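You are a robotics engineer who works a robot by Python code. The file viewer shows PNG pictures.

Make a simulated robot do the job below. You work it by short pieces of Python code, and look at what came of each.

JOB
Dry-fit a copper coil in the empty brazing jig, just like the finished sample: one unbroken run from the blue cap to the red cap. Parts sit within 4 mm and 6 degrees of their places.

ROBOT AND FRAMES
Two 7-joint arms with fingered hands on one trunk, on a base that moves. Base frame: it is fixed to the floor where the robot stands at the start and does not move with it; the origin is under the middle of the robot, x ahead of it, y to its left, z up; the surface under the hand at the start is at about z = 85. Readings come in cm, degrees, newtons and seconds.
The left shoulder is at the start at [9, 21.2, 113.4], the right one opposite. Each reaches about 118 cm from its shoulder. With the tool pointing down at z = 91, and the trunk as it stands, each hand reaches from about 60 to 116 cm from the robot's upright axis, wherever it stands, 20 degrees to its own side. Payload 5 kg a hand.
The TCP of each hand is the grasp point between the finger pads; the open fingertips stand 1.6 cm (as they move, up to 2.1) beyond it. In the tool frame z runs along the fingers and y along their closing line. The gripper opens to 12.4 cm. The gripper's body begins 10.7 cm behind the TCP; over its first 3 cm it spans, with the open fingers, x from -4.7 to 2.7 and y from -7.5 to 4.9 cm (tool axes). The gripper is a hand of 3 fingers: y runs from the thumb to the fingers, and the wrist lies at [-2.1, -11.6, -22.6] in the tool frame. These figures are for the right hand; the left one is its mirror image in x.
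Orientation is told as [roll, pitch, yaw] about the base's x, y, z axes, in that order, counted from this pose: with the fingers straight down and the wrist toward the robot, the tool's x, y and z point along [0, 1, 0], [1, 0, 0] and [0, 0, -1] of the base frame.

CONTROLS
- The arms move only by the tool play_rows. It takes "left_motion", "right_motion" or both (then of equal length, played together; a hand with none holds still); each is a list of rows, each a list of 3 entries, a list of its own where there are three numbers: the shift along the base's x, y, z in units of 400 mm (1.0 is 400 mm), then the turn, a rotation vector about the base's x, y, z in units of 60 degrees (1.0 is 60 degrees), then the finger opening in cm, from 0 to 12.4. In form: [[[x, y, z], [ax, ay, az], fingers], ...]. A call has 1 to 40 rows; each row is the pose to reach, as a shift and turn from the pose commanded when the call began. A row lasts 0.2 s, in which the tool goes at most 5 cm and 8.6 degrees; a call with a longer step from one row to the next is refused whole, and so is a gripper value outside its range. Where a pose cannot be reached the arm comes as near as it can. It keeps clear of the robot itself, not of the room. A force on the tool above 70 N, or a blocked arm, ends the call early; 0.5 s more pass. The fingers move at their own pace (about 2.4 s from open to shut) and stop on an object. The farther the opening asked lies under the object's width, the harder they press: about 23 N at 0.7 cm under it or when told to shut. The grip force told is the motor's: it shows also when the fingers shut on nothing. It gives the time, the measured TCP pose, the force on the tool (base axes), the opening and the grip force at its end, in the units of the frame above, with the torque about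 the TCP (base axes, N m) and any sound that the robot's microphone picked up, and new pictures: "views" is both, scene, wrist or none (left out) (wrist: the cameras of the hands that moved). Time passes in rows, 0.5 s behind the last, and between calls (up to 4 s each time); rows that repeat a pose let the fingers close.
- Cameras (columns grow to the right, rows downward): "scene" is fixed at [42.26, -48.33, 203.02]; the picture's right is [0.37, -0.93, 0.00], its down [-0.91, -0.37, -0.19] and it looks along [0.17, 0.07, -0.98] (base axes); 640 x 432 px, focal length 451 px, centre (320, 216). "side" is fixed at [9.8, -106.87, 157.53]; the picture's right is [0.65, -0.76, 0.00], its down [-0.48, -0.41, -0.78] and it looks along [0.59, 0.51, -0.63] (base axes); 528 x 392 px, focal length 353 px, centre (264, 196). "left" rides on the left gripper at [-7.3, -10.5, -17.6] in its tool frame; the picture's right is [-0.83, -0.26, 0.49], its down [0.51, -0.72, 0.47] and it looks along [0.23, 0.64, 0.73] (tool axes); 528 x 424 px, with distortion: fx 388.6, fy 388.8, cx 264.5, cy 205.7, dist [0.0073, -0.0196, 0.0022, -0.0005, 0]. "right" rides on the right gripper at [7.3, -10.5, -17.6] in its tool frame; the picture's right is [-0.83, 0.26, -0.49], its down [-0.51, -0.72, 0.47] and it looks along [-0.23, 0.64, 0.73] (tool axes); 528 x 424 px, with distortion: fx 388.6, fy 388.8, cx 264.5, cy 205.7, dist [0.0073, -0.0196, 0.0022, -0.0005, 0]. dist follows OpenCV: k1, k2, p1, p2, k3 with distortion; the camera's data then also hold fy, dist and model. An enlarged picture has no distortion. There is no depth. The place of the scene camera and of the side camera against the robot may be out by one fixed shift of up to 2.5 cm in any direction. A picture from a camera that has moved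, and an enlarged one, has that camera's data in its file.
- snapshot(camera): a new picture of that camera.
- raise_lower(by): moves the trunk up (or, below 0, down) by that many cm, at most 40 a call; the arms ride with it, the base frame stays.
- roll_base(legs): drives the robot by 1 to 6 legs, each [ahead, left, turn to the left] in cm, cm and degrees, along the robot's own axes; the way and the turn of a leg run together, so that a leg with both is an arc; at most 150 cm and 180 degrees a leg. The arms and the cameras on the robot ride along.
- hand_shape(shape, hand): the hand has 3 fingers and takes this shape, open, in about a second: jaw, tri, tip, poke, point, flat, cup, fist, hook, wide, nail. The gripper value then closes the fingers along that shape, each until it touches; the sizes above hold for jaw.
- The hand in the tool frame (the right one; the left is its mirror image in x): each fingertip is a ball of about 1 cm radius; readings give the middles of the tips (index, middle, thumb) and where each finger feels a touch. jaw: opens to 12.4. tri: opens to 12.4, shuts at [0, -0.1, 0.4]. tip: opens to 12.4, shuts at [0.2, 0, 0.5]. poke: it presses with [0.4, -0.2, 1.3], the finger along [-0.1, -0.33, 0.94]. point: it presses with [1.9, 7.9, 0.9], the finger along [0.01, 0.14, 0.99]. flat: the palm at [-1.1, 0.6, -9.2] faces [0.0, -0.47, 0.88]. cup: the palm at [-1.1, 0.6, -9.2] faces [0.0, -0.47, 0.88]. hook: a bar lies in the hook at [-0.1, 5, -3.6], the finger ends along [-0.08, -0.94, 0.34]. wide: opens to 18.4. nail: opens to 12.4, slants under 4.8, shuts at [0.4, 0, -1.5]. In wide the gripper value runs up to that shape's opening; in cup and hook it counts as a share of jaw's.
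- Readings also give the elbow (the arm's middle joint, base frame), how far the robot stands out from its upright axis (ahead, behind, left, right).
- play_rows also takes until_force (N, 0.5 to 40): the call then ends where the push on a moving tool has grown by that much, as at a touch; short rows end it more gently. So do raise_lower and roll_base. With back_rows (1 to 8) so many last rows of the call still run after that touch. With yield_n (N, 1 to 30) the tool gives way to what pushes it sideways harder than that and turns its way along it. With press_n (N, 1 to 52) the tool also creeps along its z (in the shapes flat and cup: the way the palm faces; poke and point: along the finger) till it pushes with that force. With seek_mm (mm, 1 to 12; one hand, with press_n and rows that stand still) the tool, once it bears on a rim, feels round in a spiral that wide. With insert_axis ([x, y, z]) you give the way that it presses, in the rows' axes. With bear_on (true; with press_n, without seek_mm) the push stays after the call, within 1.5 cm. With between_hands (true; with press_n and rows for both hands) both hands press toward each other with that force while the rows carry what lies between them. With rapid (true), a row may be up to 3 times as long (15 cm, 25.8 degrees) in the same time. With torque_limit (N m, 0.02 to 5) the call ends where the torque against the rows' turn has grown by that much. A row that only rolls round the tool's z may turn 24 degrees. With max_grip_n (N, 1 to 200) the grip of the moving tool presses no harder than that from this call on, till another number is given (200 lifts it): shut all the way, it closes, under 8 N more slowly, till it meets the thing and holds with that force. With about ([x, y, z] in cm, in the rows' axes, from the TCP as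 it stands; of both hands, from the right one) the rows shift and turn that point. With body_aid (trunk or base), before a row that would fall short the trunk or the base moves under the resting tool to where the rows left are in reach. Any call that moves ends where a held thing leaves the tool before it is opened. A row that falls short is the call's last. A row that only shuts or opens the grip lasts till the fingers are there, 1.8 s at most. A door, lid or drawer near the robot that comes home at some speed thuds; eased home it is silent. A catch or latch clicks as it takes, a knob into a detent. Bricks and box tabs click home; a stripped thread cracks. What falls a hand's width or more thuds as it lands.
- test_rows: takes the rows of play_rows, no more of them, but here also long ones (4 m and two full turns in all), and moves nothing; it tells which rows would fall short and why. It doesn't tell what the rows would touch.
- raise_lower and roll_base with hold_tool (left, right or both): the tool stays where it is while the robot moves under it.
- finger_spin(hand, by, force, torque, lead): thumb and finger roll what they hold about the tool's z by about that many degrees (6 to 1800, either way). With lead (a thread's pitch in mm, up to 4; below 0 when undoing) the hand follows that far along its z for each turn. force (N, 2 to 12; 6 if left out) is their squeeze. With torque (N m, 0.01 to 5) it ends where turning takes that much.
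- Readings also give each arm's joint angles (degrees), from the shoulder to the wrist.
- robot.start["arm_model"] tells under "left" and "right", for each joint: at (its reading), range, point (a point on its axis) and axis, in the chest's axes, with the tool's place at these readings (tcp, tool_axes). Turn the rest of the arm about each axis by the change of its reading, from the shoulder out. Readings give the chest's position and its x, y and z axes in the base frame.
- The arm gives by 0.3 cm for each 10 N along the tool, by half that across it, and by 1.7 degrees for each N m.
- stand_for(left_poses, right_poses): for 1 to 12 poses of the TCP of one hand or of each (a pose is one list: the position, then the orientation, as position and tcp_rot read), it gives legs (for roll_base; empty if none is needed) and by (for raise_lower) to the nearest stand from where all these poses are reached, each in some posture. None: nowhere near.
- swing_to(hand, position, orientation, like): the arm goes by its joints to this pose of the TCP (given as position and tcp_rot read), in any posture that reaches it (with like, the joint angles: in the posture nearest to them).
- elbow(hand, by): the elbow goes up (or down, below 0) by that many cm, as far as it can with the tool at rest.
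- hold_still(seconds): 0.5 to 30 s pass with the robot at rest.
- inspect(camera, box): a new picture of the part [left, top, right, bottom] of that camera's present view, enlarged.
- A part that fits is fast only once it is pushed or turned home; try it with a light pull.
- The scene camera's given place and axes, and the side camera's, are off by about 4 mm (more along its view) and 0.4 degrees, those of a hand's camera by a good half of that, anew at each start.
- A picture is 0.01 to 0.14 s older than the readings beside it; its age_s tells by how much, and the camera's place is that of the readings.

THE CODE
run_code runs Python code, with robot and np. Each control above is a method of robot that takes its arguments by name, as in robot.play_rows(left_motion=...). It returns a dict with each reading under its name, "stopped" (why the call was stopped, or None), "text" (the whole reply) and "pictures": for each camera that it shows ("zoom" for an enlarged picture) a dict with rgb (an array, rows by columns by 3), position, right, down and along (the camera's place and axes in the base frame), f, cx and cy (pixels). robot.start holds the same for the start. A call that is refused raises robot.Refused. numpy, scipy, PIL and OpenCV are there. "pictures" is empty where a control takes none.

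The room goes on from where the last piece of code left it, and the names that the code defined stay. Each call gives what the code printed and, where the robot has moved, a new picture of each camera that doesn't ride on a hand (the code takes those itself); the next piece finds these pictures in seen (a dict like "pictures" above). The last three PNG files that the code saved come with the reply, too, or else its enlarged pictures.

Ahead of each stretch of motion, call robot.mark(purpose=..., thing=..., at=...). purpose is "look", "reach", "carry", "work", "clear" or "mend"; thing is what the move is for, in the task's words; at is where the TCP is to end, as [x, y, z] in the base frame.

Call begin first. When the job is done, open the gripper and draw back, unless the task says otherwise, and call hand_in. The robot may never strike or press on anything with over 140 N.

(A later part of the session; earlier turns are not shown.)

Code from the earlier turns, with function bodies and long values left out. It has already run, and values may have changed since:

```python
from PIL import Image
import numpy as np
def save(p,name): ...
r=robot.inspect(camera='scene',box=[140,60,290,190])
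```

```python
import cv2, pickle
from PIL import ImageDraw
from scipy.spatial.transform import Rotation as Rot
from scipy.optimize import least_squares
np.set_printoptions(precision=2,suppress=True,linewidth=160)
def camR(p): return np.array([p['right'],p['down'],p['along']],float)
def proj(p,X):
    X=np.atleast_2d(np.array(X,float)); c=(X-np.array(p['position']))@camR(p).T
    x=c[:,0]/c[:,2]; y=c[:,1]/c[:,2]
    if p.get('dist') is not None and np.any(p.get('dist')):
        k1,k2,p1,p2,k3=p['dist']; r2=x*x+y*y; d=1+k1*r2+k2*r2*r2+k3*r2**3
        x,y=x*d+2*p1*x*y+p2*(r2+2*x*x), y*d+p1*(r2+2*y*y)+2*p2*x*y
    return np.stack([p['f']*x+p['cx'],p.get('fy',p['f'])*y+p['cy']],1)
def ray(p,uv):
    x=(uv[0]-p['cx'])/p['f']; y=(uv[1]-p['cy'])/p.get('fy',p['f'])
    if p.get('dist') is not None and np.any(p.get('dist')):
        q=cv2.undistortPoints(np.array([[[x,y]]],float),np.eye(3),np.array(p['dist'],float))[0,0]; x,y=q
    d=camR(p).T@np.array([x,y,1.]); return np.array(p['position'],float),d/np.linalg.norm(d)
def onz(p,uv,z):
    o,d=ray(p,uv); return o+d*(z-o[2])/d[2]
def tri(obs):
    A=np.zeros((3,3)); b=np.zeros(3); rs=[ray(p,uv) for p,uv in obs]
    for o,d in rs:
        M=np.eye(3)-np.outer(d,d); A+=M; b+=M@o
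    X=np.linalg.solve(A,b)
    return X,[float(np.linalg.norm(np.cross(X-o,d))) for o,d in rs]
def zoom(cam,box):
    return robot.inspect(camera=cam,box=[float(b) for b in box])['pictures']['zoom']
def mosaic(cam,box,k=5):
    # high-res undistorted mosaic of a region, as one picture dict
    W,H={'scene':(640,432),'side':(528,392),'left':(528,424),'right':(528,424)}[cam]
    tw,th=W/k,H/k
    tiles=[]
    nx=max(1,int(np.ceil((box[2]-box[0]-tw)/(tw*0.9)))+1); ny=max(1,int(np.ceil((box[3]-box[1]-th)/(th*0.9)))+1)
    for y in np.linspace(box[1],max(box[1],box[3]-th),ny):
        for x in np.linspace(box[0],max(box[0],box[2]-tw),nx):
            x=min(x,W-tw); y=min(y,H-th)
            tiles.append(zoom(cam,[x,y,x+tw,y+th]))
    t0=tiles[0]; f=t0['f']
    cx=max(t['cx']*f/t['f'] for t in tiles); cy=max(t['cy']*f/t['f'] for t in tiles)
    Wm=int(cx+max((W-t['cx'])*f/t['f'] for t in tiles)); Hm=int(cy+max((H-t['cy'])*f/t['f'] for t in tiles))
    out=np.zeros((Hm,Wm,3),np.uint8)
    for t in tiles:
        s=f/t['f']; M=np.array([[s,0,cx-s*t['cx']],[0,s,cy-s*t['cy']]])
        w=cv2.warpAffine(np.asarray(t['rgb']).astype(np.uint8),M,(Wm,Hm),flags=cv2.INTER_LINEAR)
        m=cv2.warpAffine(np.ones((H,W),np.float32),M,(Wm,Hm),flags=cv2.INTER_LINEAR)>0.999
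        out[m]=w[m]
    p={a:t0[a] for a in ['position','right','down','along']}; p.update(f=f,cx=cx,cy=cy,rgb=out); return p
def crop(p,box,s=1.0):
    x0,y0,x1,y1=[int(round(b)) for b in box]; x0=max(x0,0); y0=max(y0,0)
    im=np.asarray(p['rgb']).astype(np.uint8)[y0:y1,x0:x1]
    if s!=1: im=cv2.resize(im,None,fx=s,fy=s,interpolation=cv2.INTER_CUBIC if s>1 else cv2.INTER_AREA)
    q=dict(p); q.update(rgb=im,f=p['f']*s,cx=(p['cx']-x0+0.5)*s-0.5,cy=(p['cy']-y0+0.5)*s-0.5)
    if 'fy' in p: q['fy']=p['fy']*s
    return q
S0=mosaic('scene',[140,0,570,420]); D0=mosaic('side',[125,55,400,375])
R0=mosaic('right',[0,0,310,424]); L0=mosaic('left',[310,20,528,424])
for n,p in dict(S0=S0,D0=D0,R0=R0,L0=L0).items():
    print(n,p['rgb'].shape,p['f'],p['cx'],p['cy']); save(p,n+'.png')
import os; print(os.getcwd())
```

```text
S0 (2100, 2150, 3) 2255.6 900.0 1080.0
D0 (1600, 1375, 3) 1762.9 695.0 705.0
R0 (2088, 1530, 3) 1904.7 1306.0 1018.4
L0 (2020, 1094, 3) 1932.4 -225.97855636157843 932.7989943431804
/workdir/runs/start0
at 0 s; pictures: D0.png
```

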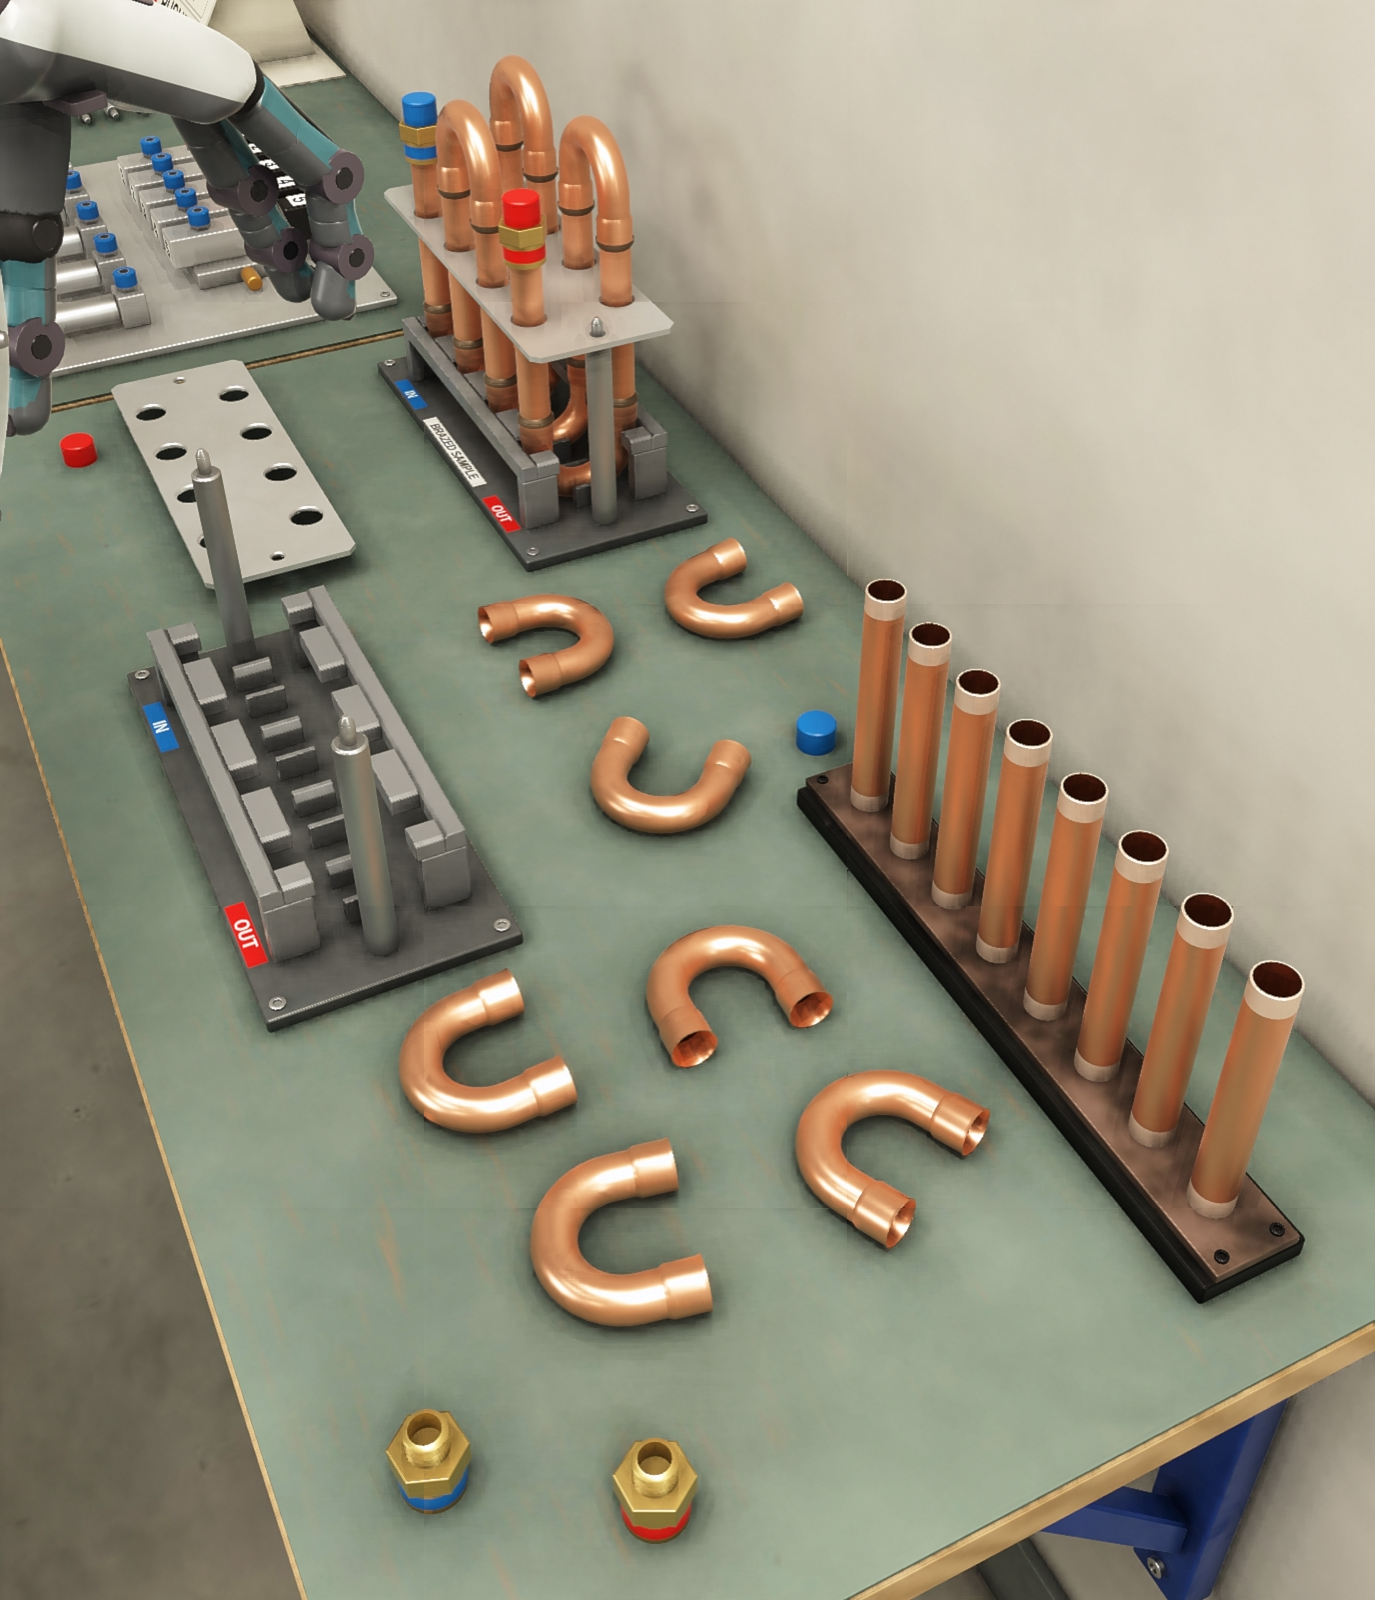

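View /workdir/runs/start0/S0.png

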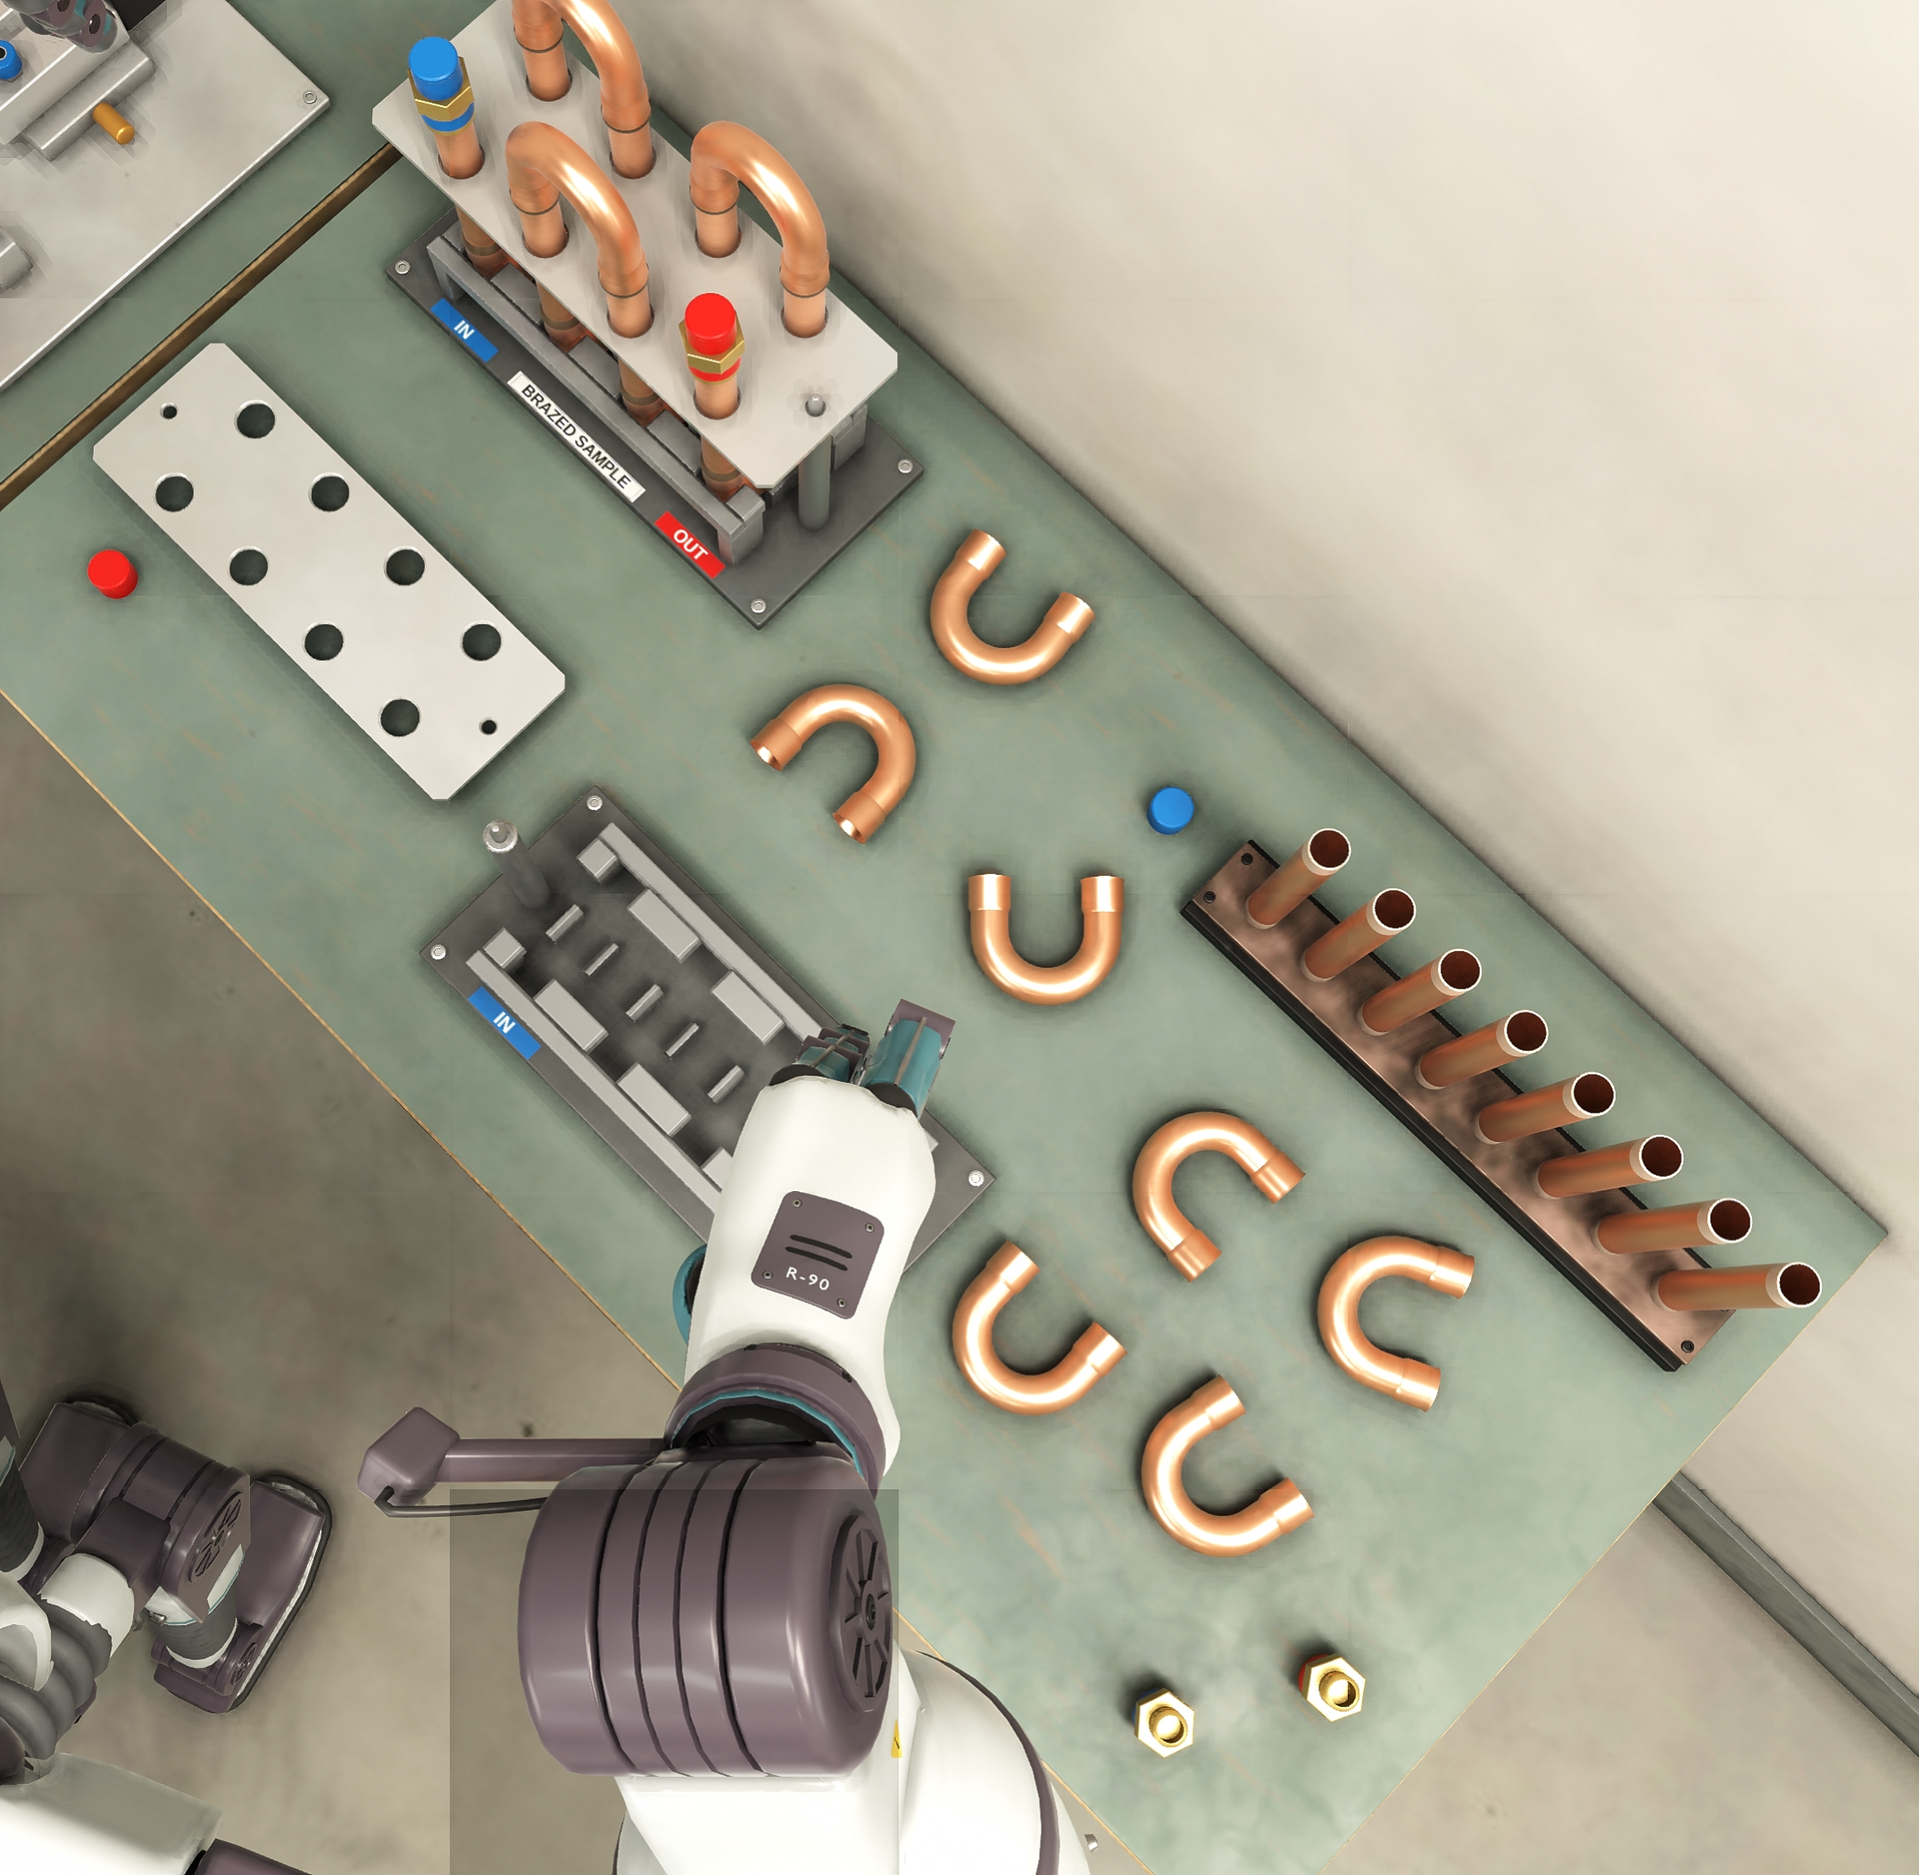

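View /workdir/runs/start0/R0.png

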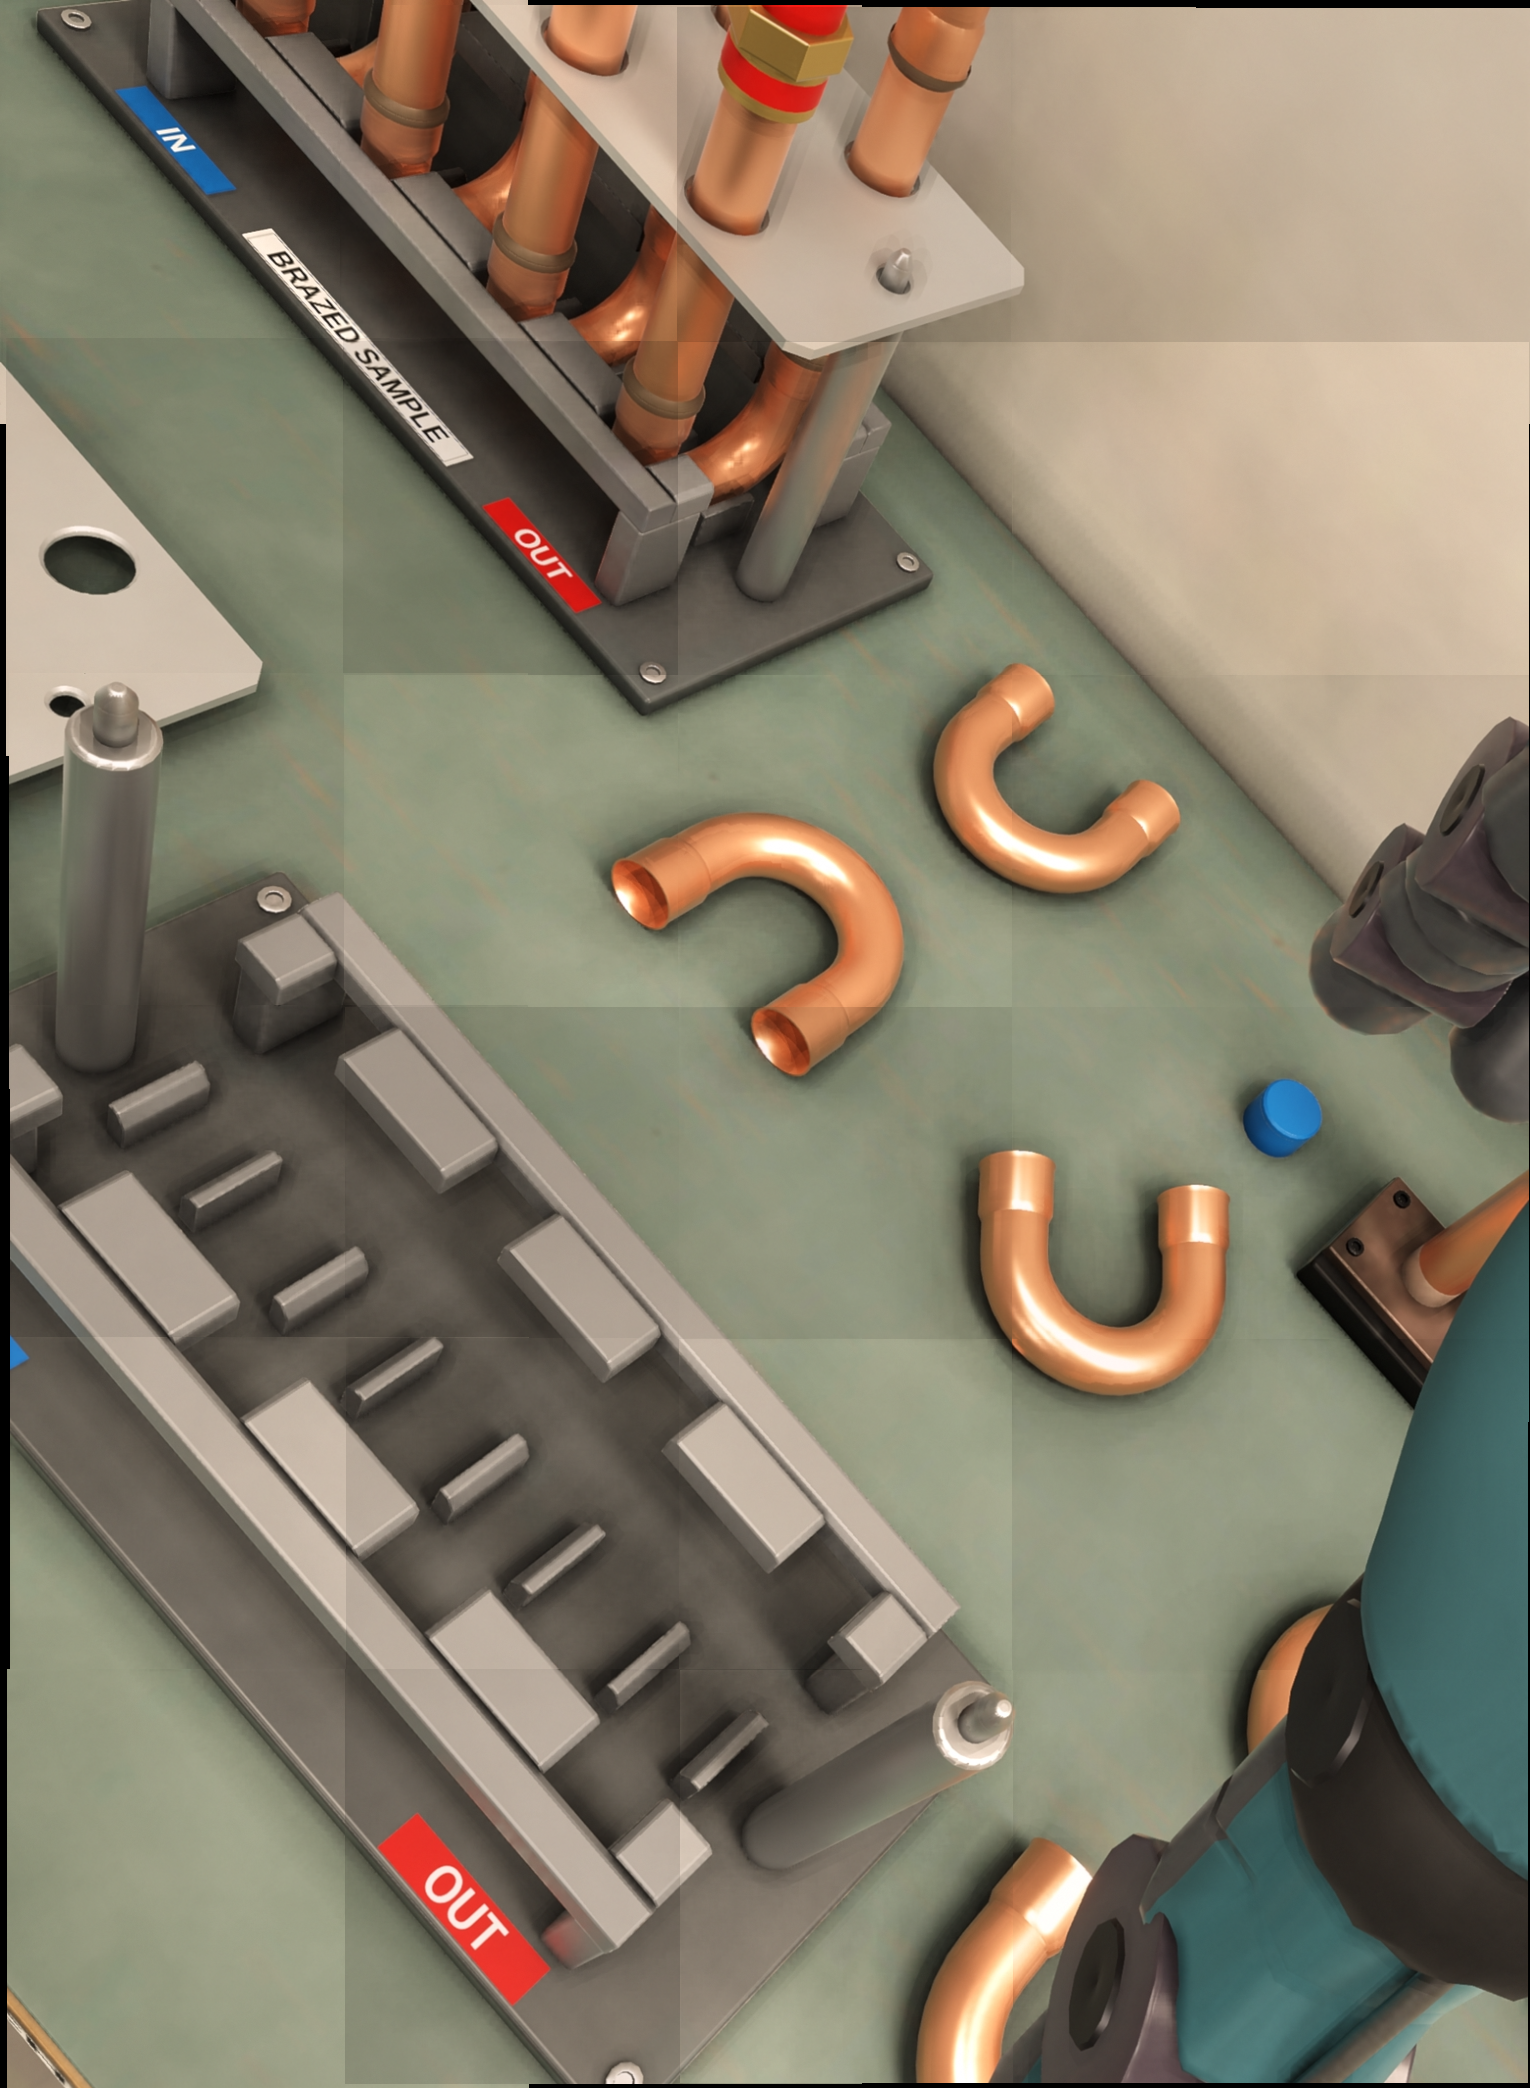

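View /workdir/runs/start0/L0.png

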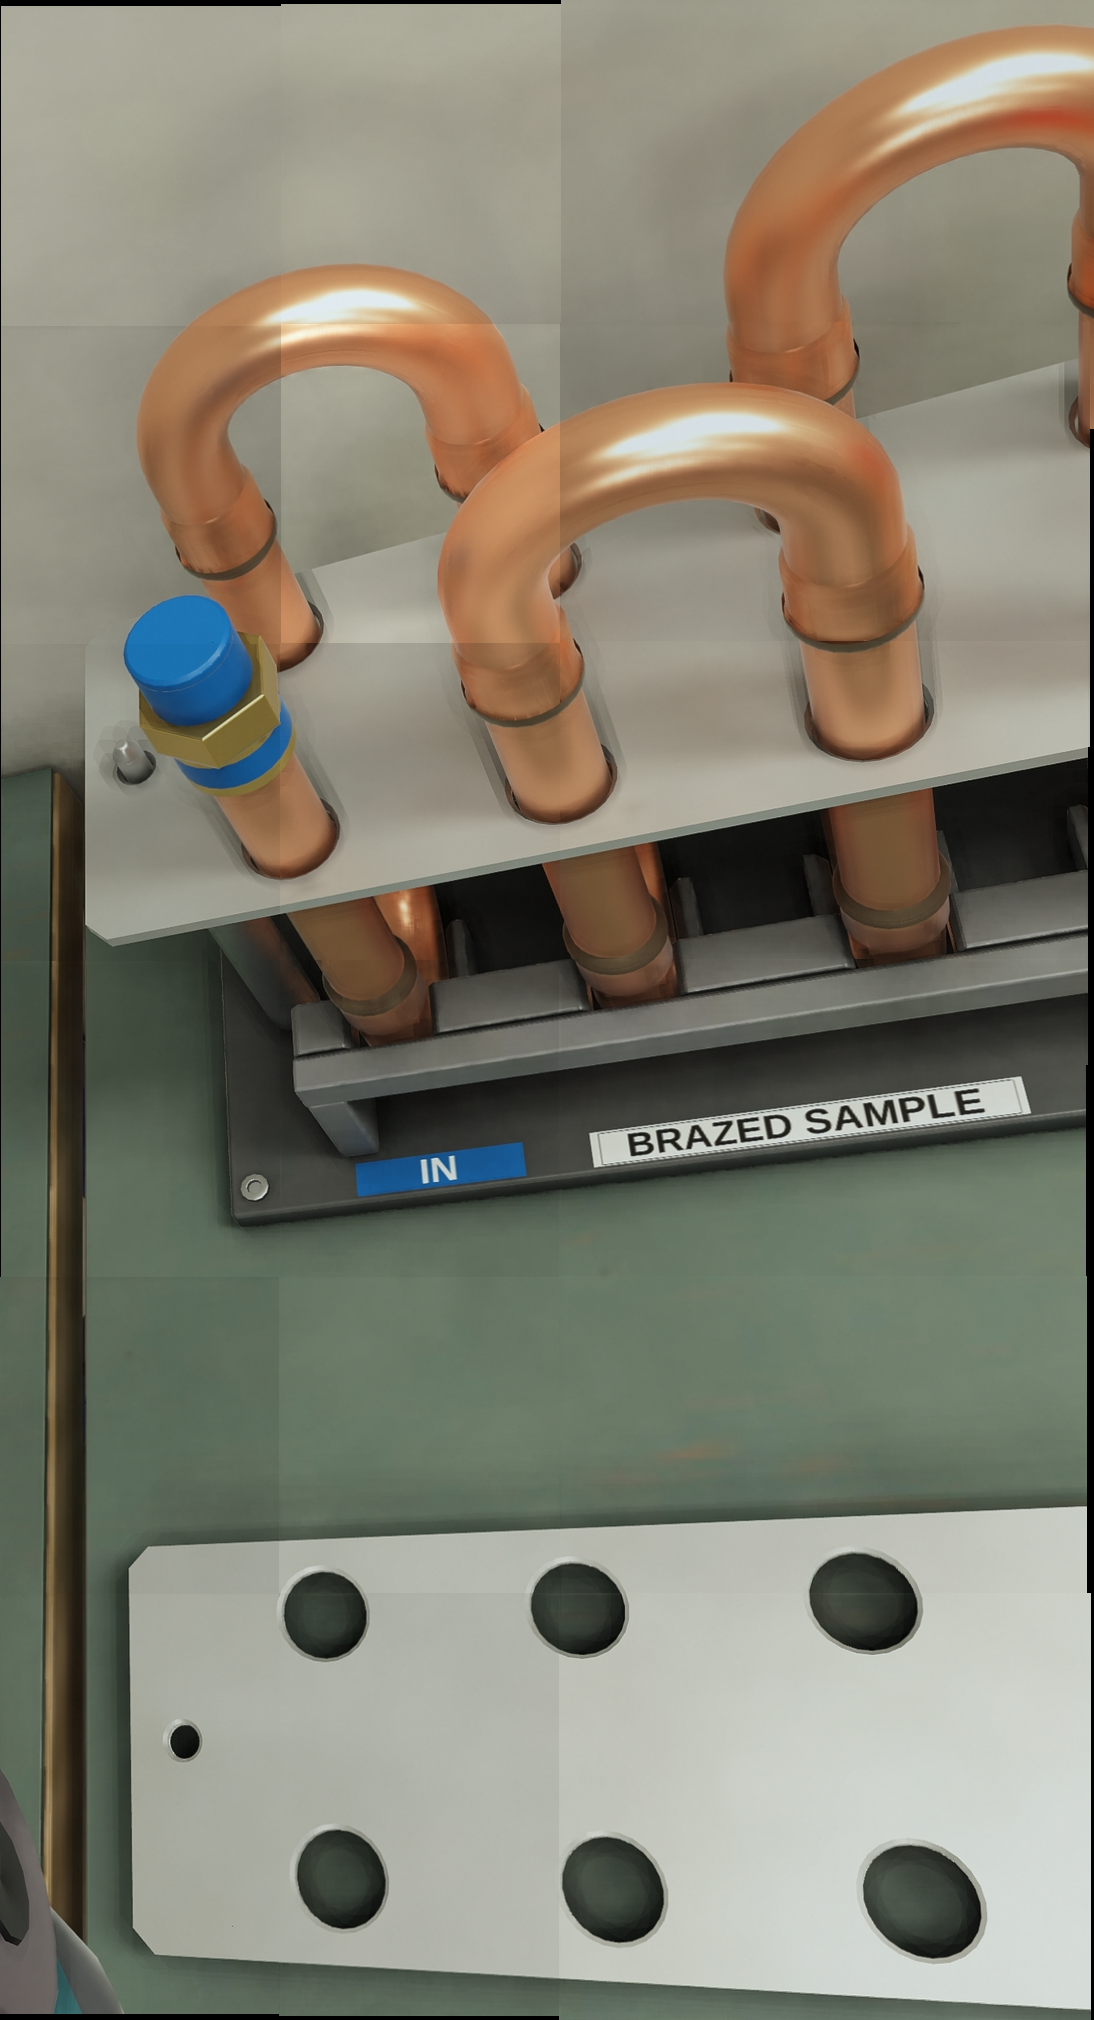

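```python
k=2150/1949
def s(u,v): return ((u+0.5)*k-0.5,(v+0.5)*k-0.5)
OBS={
'sFI':dict(S=s(408,271),D=(389,363),R=(76,18),L=(254,1187)),
'sFO':dict(S=s(770,616),D=(532,551),R=(652,672)),
'sBO':dict(S=s(919,473),D=(692,508),R=(908,561)),
'jFI':dict(S=s(445,966),D=(141,675)),
'jBI':dict(S=s(603,815),R=(274,898)),
'jBO':dict(S=s(991,1196),D=(502,925)),
'jFO':dict(D=(277,1003),R=(624,2078)),
'pinI':dict(S=s(505,842),D=(201,452),R=(117,688)),
'pinO':dict(D=(347,719),R=(1003,1706)),
'phI':dict(S=s(172,417),D=(179,380),L=(182,1741)),
'phO':dict(S=s(496,737),D=(278,555),R=(65,701)),
'pB1':dict(S=s(259,426),D=(233,393),L=(323,1613)),
'pB2':dict(S=s(335,500),D=(256,431),L=(577,1607)),
'pB3':dict(S=s(411,575),D=(280,471),L=(863,1600)),
'pB4':dict(S=s(489,651),D=(306,515),R=(88,559)),
'pF1':dict(S=s(177,499),D=(150,411),L=(339,1877)),
'pF2':dict(S=s(252,575),D=(170,451),L=(613,1888)),
'pF3':dict(S=s(329,651),L=(922,1900)),
'capB':dict(S=s(1190,821),D=(817,724),R=(1291,1109)),
'capR':dict(S=s(111,579),D=(77,443)),
'scapB':dict(S=s(440,58),D=(419,101),L=(178,641)),
'scapR':dict(S=s(721,319),D=(520,199)),
'spinO':dict(S=s(828,401),D=(597,319),R=(902,253)),
'rk1':dict(S=s(1228,910),D=(822,779),R=(1354,1246)),
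'rk2':dict(S=s(1266,872),R=(1401,1198)),
'rk3':dict(S=s(1713,1367),D=(1221,1256)),
'fitB':dict(S=s(1188,1753),D=(427,1431)),
'fitR':dict(S=s(1361,1716),D=(655,1459)),
}
for i,(a,b) in enumerate([((1350,861),(886,590)),((1416,922),(931,634)),((1483,984),(978,681)),((1550,1046),(1029,733)),((1618,1110),(1084,787)),((1687,1174),(1143,846)),((1757,1238),(1207,910)),((1828,1303),(1277,977))]):
    OBS['t%d'%i]=dict(S=s(*a),D=b)
CAM0=dict(S=S0,D=D0,R=R0,L=L0)
def adj(p,dt,dr):
    q=dict(p); Rm=Rot.from_rotvec(dr).as_matrix()
    q['position']=np.array(p['position'])+dt
    for a in ['right','down','along']: q[a]=Rm@np.array(p[a])
    return q
names=list(OBS)
X0=np.array([tri([(CAM0[c],uv) for c,uv in OBS[n].items()])[0] for n in names])
def unpack(x):
    sh=x[:3]; cams={}
    for i,c in enumerate('SDRL'):
        v=x[3+6*i:9+6*i]; cams[c]=adj(CAM0[c],v[:3]+(sh if c in 'SD' else 0),np.radians(v[3:]))
    return cams,x[27:].reshape(-1,3)
def res(x):
    cams,X=unpack(x); r=[x[:3]/1.5]
    for i,c in enumerate('SDRL'):
        v=x[3+6*i:9+6*i]; k_=1 if c in 'SD' else .55
        r+= [v[:3]/(.3*k_),v[3:]/(.3*k_)]
    for n,Xi in zip(names,X):
        for c,uv in OBS[n].items(): r.append((proj(cams[c],Xi)[0]-uv)/1.2)
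    return np.concatenate(r)
sol=least_squares(res,np.r_[np.zeros(27),X0.ravel()],loss='soft_l1')
cams,X=unpack(sol.x); print(sol.x[:3],sol.x[3:27].reshape(4,6))
P={}
for n,Xi in zip(names,X):
    P[n]=Xi; print(n,Xi,[ (c,np.round(proj(cams[c],Xi)[0]-uv,1).tolist()) for c,uv in OBS[n].items()])
```

```text
[ 0.27 -1.46 -1.58] [[-0.01 -0.08 -0.4  -0.2   0.18 -0.02]
 [ 0.02  0.03  0.26  0.02  0.25  0.12]
 [-0.01 -0.12 -0.05  0.12 -0.17 -0.14]
 [ 0.01  0.15  0.07 -0.05  0.01  0.03]]
sFI [93.92 -2.53 85.69] [('S', [0.4, -0.2]), ('D', [0.2, -0.2]), ('R', [-0.3, 0.0]), ('L', [0.1, 0.1])]
sFO [ 81.61 -31.46  85.75] [('S', [-0.1, -0.0]), ('D', [-0.1, 0.2]), ('R', [0.1, -0.1])]
sBO [ 93.35 -36.38  85.7 ] [('S', [0.6, 0.1]), ('D', [-0.0, -0.3]), ('R', [-0.4, 0.0])]
jFI [ 55.06 -22.11  85.67] [('S', [-0.4, 0.3]), ('D', [0.6, -0.1])]
jBI [ 66.71 -27.08  85.72] [('S', [0.8, 0.2]), ('R', [-0.3, -0.2])]
jBO [ 54.52 -55.94  85.64] [('S', [0.1, -0.0]), ('D', [-0.1, 0.0])]
jFO [ 42.9  -51.03  85.7 ] [('D', [1.3, -0.5]), ('R', [-0.3, 0.3])]
pinI [ 60.27 -26.12 101.62] [('S', [-1.2, -1.0]), ('D', [-0.1, -1.1]), ('R', [0.2, 0.8])]
pinO [ 49.35 -52.08 101.55] [('D', [0.2, -0.1]), ('R', [-0.1, 0.1])]
phI [79.33  6.16 87.07] [('S', [-0.9, 0.3]), ('D', [0.0, 0.2]), ('L', [0.1, -0.4])]
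phO [ 68.41 -19.68  86.95] [('S', [-0.5, 0.2]), ('D', [-1.1, 1.6]), ('R', [0.6, -0.5])]
pB1 [80.78  1.06 87.11] [('S', [-0.1, -0.2]), ('D', [-0.0, 0.1]), ('L', [0.1, 0.0])]
pB2 [78.22 -5.05 87.07] [('S', [-0.2, -0.3]), ('D', [-0.1, 0.2]), ('L', [0.1, -0.0])]
pB3 [ 75.64 -11.15  87.11] [('S', [0.2, -0.9]), ('D', [0.1, 0.1]), ('L', [0.1, 0.3])]
pB4 [ 73.02 -17.2   87.01] [('S', [-1.0, 0.0]), ('D', [-0.5, 0.7]), ('R', [0.6, -0.2])]
pF1 [74.68  3.58 87.2 ] [('S', [-0.6, 0.6]), ('D', [0.0, 0.0]), ('L', [0.0, -0.3])]
pF2 [72.1  -2.53 87.14] [('S', [0.3, -0.1]), ('D', [0.3, -0.2]), ('L', [-0.1, 0.2])]
pF3 [69.56 -8.6  87.02] [('S', [0.2, -0.2]), ('L', [-0.0, 0.1])]
capB [ 79.08 -58.84  86.08] [('S', [0.6, -0.6]), ('D', [-0.8, 0.0]), ('R', [-0.0, 0.3])]
capR [69.01  5.54 86.12] [('S', [0.2, -0.2]), ('D', [-0.4, 0.1])]
scapB [ 94.53  -9.01 109.15] [('S', [1.2, 1.7]), ('D', [-0.2, -0.7]), ('L', [-0.6, -0.0])]
scapR [ 86.85 -27.23 109.07] [('S', [-0.4, 0.2]), ('D', [0.7, -0.2])]
spinO [ 88.34 -32.33 101.45] [('S', [0.0, 0.3]), ('D', [0.1, 0.8]), ('R', [0.1, -0.5])]
rk1 [ 74.71 -62.63  86.62] [('S', [0.2, 0.6]), ('D', [0.2, -0.1]), ('R', [-0.2, -0.4])]
rk2 [ 77.65 -63.87  86.67] [('S', [-0.0, -0.0]), ('R', [0.0, 0.0])]
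rk3 [ 60.51 -96.13  86.58] [('S', [0.0, -0.0]), ('D', [-0.0, 0.0])]
fitB [ 30.94 -75.83  88.37] [('S', [0.4, -0.3]), ('D', [-0.4, 0.1])]
fitR [ 36.07 -83.64  88.36] [('S', [0.3, -0.2]), ('D', [-0.3, 0.1])]
t0 [ 75.18 -65.76 101.56] [('S', [0.1, -0.0]), ('D', [-0.1, 0.0])]
t1 [ 73.46 -69.84 101.57] [('S', [0.2, -0.1]), ('D', [-0.3, 0.1])]
t2 [ 71.71 -73.91 101.62] [('S', [-0.1, 0.0]), ('D', [0.1, -0.0])]
t3 [ 70.02 -77.98 101.52] [('S', [-0.2, 0.1]), ('D', [0.3, -0.1])]
t4 [ 68.25 -82.05 101.58] [('S', [0.1, -0.1]), ('D', [-0.1, 0.0])]
t5 [ 66.51 -86.12 101.58] [('S', [-0.0, 0.0]), ('D', [0.0, -0.0])]
t6 [ 64.81 -90.2  101.54] [('S', [-0.3, 0.2]), ('D', [0.4, -0.1])]
t7 [ 63.1  -94.26 101.64] [('S', [-0.1, 0.0]), ('D', [0.1, -0.0])]
at 0 s; pictures: none, as the robot has not moved
```

```python
S,D,Rr,Ll=[cams[c] for c in 'SDRL']
Jc=(P['jFI']+P['jBI']+P['jBO']+P['jFO'])/4
ey=(P['jFI']+P['jBI']-P['jBO']-P['jFO']); ey[2]=0; ey/=np.linalg.norm(ey)
print('jig yaw',np.degrees(np.arctan2(-ey[0],ey[1])), 'pins', np.degrees(np.arctan2(-(P['pinI']-P['pinO'])[0],(P['pinI']-P['pinO'])[1])), Jc,(P['pinI']+P['pinO'])/2)
JY=np.arctan2(-ey[0],ey[1]); RJ=Rot.from_euler('z',JY).as_matrix(); J0=np.array([Jc[0],Jc[1],0])
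def j2b(q): return np.array(q,float)@RJ.T+J0
def b2j(X): return (np.array(X,float)-J0)@RJ
for n in P: print(n,b2j(P[n]))
def pj(*obs):
    X,e=tri(obs); return b2j(X),np.round(e,2)
def ortho(p,z,xr,yr,ppc=30,grid=1):
    # top view in jig frame: image right = -Yj, image up = +Xj
    ys=np.arange(yr[1],yr[0],-1/ppc); xs=np.arange(xr[1],xr[0],-1/ppc)
    YY,XX=np.meshgrid(ys,xs); Q=j2b(np.stack([XX.ravel(),YY.ravel(),np.full(XX.size,z)],1))
    uv=proj(p,Q).reshape(*XX.shape,2).astype(np.float32)
    im=cv2.remap(np.asarray(p['rgb']).astype(np.uint8),uv[...,0],uv[...,1],cv2.INTER_LINEAR)
    if grid:
        ov=im.copy()
        for y in np.arange(np.ceil(yr[0]/grid)*grid,yr[1],grid):
            c=int(round((yr[1]-y)*ppc)); cv2.line(ov,(c,0),(c,im.shape[0]),(0,255,255) if abs(y/grid)%5>.01 else (255,0,0),1)
        for x in np.arange(np.ceil(xr[0]/grid)*grid,xr[1],grid):
            c=int(round((xr[1]-x)*ppc)); cv2.line(ov,(0,c),(im.shape[1],c),(0,255,255) if abs(x/grid)%5>.01 else (255,0,0),1)
        im=cv2.addWeighted(ov,.35,im,.65,0)
        for y in np.arange(np.ceil(yr[0]/5/grid)*5*grid,yr[1],5*grid): cv2.putText(im,'%g'%y,(int((yr[1]-y)*ppc)+2,14),0,.5,(255,255,0),1)
        for x in np.arange(np.ceil(xr[0]/5/grid)*5*grid,xr[1],5*grid): cv2.putText(im,'%g'%x,(2,int((xr[1]-x)*ppc)-2),0,.5,(255,255,0),1)
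    return im
def sv(im,name): Image.fromarray(im).save(name)
# rail top corners
print('rail back IN end',pj((S,s(620,836)),(Rr,(338,893)),(D,(323,586))))
print('rail back OUT end',pj((Rr,(959,1607)),(D,(466,826))))
print('rail front OUT end',pj((Rr,(617,1949)),(D,(258,897))))
print('block',pj((Rr,(398,1028)),(S,s(657,903)),(D,(324,625))))
print('fin',pj((Rr,(203,1063)),(S,s(585,919)),(D,(267,658))))
print('post top',pj((Rr,(116,738)),(S,s(508,850)),(D,(205,470))))
print('sample plate hole F4',pj((Rr,(727,203)),(S,s(728,404)),(D,(528,318))))
print('sample plate corner',pj((Rr,(812,348)),(S,s(769,491)),(D,(534,357))))
print('table: base corner bottom',pj((Rr,(645,715)),(D,(528,572)),(S,s(770,640))))
```

```text
jig yaw -22.859770420953264 pins -22.810149433612224 [ 54.8  -39.04  85.68] [ 54.81 -39.1  101.59]
sFI [21.87 48.84 85.69]
sFO [21.76 17.4  85.75]
sBO [34.49 17.43 85.7 ]
jFI [-6.33 15.7  85.67]
jBI [ 6.33 15.64 85.72]
jBO [  6.3  -15.68  85.64]
jFO [ -6.3  -15.67  85.7 ]
pinI [  0.02  14.03 101.62]
pinO [  0.05 -14.13 101.55]
phI [ 5.04 51.17 87.07]
phO [ 5.02 23.12 86.95]
pB1 [ 8.36 47.04 87.11]
pB2 [ 8.37 40.41 87.07]
pB3 [ 8.37 33.8  87.11]
pB4 [ 8.31 27.2  87.01]
pF1 [ 1.77 47.   87.2 ]
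pF2 [ 1.76 40.37 87.14]
pF3 [ 1.78 33.78 87.02]
capB [30.07 -8.82 86.08]
capR [-4.22 46.6  86.12]
scapB [ 24.94  43.1  109.15]
scapR [ 24.95  23.33 109.07]
spinO [ 28.3   19.21 101.45]
rk1 [ 27.51 -14.    86.62]
rk2 [ 30.7  -14.    86.67]
rk3 [ 27.44 -50.38  86.58]
fitB [ -7.69 -43.17  88.37]
fitR [  0.07 -48.37  88.36]
t0 [ 29.16 -16.7  101.56]
t1 [ 29.16 -21.13 101.57]
t2 [ 29.13 -25.56 101.62]
t3 [ 29.15 -29.97 101.52]
t4 [ 29.1  -34.41 101.58]
t5 [ 29.08 -38.84 101.58]
t6 [ 29.11 -43.26 101.54]
t7 [ 29.1  -47.66 101.64]
rail back IN end (array([ 5.62, 12.76, 90.75]), array([0.09, 0.06, 0.04]))
rail back OUT end (array([  5.65, -12.87,  90.92]), array([0.12, 0.12]))
rail front OUT end (array([ -5.77, -12.93,  90.84]), array([0.02, 0.02]))
block (array([ 4.39,  8.58, 90.81]), array([0.05, 0.08, 0.04]))
fin (array([ 1.16, 11.53, 87.35]), array([0.1 , 0.07, 0.07]))
post top (array([ -0.05,  13.87, 100.32]), array([0.13, 0.06, 0.09]))
sample plate hole F4 (array([ 24.8 ,  23.12, 100.6 ]), array([0.02, 0.02, 0.03]))
sample plate corner (array([ 23.04,  17.78, 100.66]), array([0.37, 0.4 , 0.07]))
table: base corner bottom (array([21.02, 16.58, 84.69]), array([0.05, 0.03, 0.08]))
at 0 s; pictures: none, as the robot has not moved
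```

```python
a=ortho(Rr,90.8,(-8,8),(-17,17),40); b=ortho(S,90.8,(-8,8),(-17,17),40)
sv(np.vstack([a,b]),'a.png')
sv(ortho(S,85.9,(-12,34),(-52,12),22),'b.png')
```

```text
at 0 s; pictures: a.png, b.png
```

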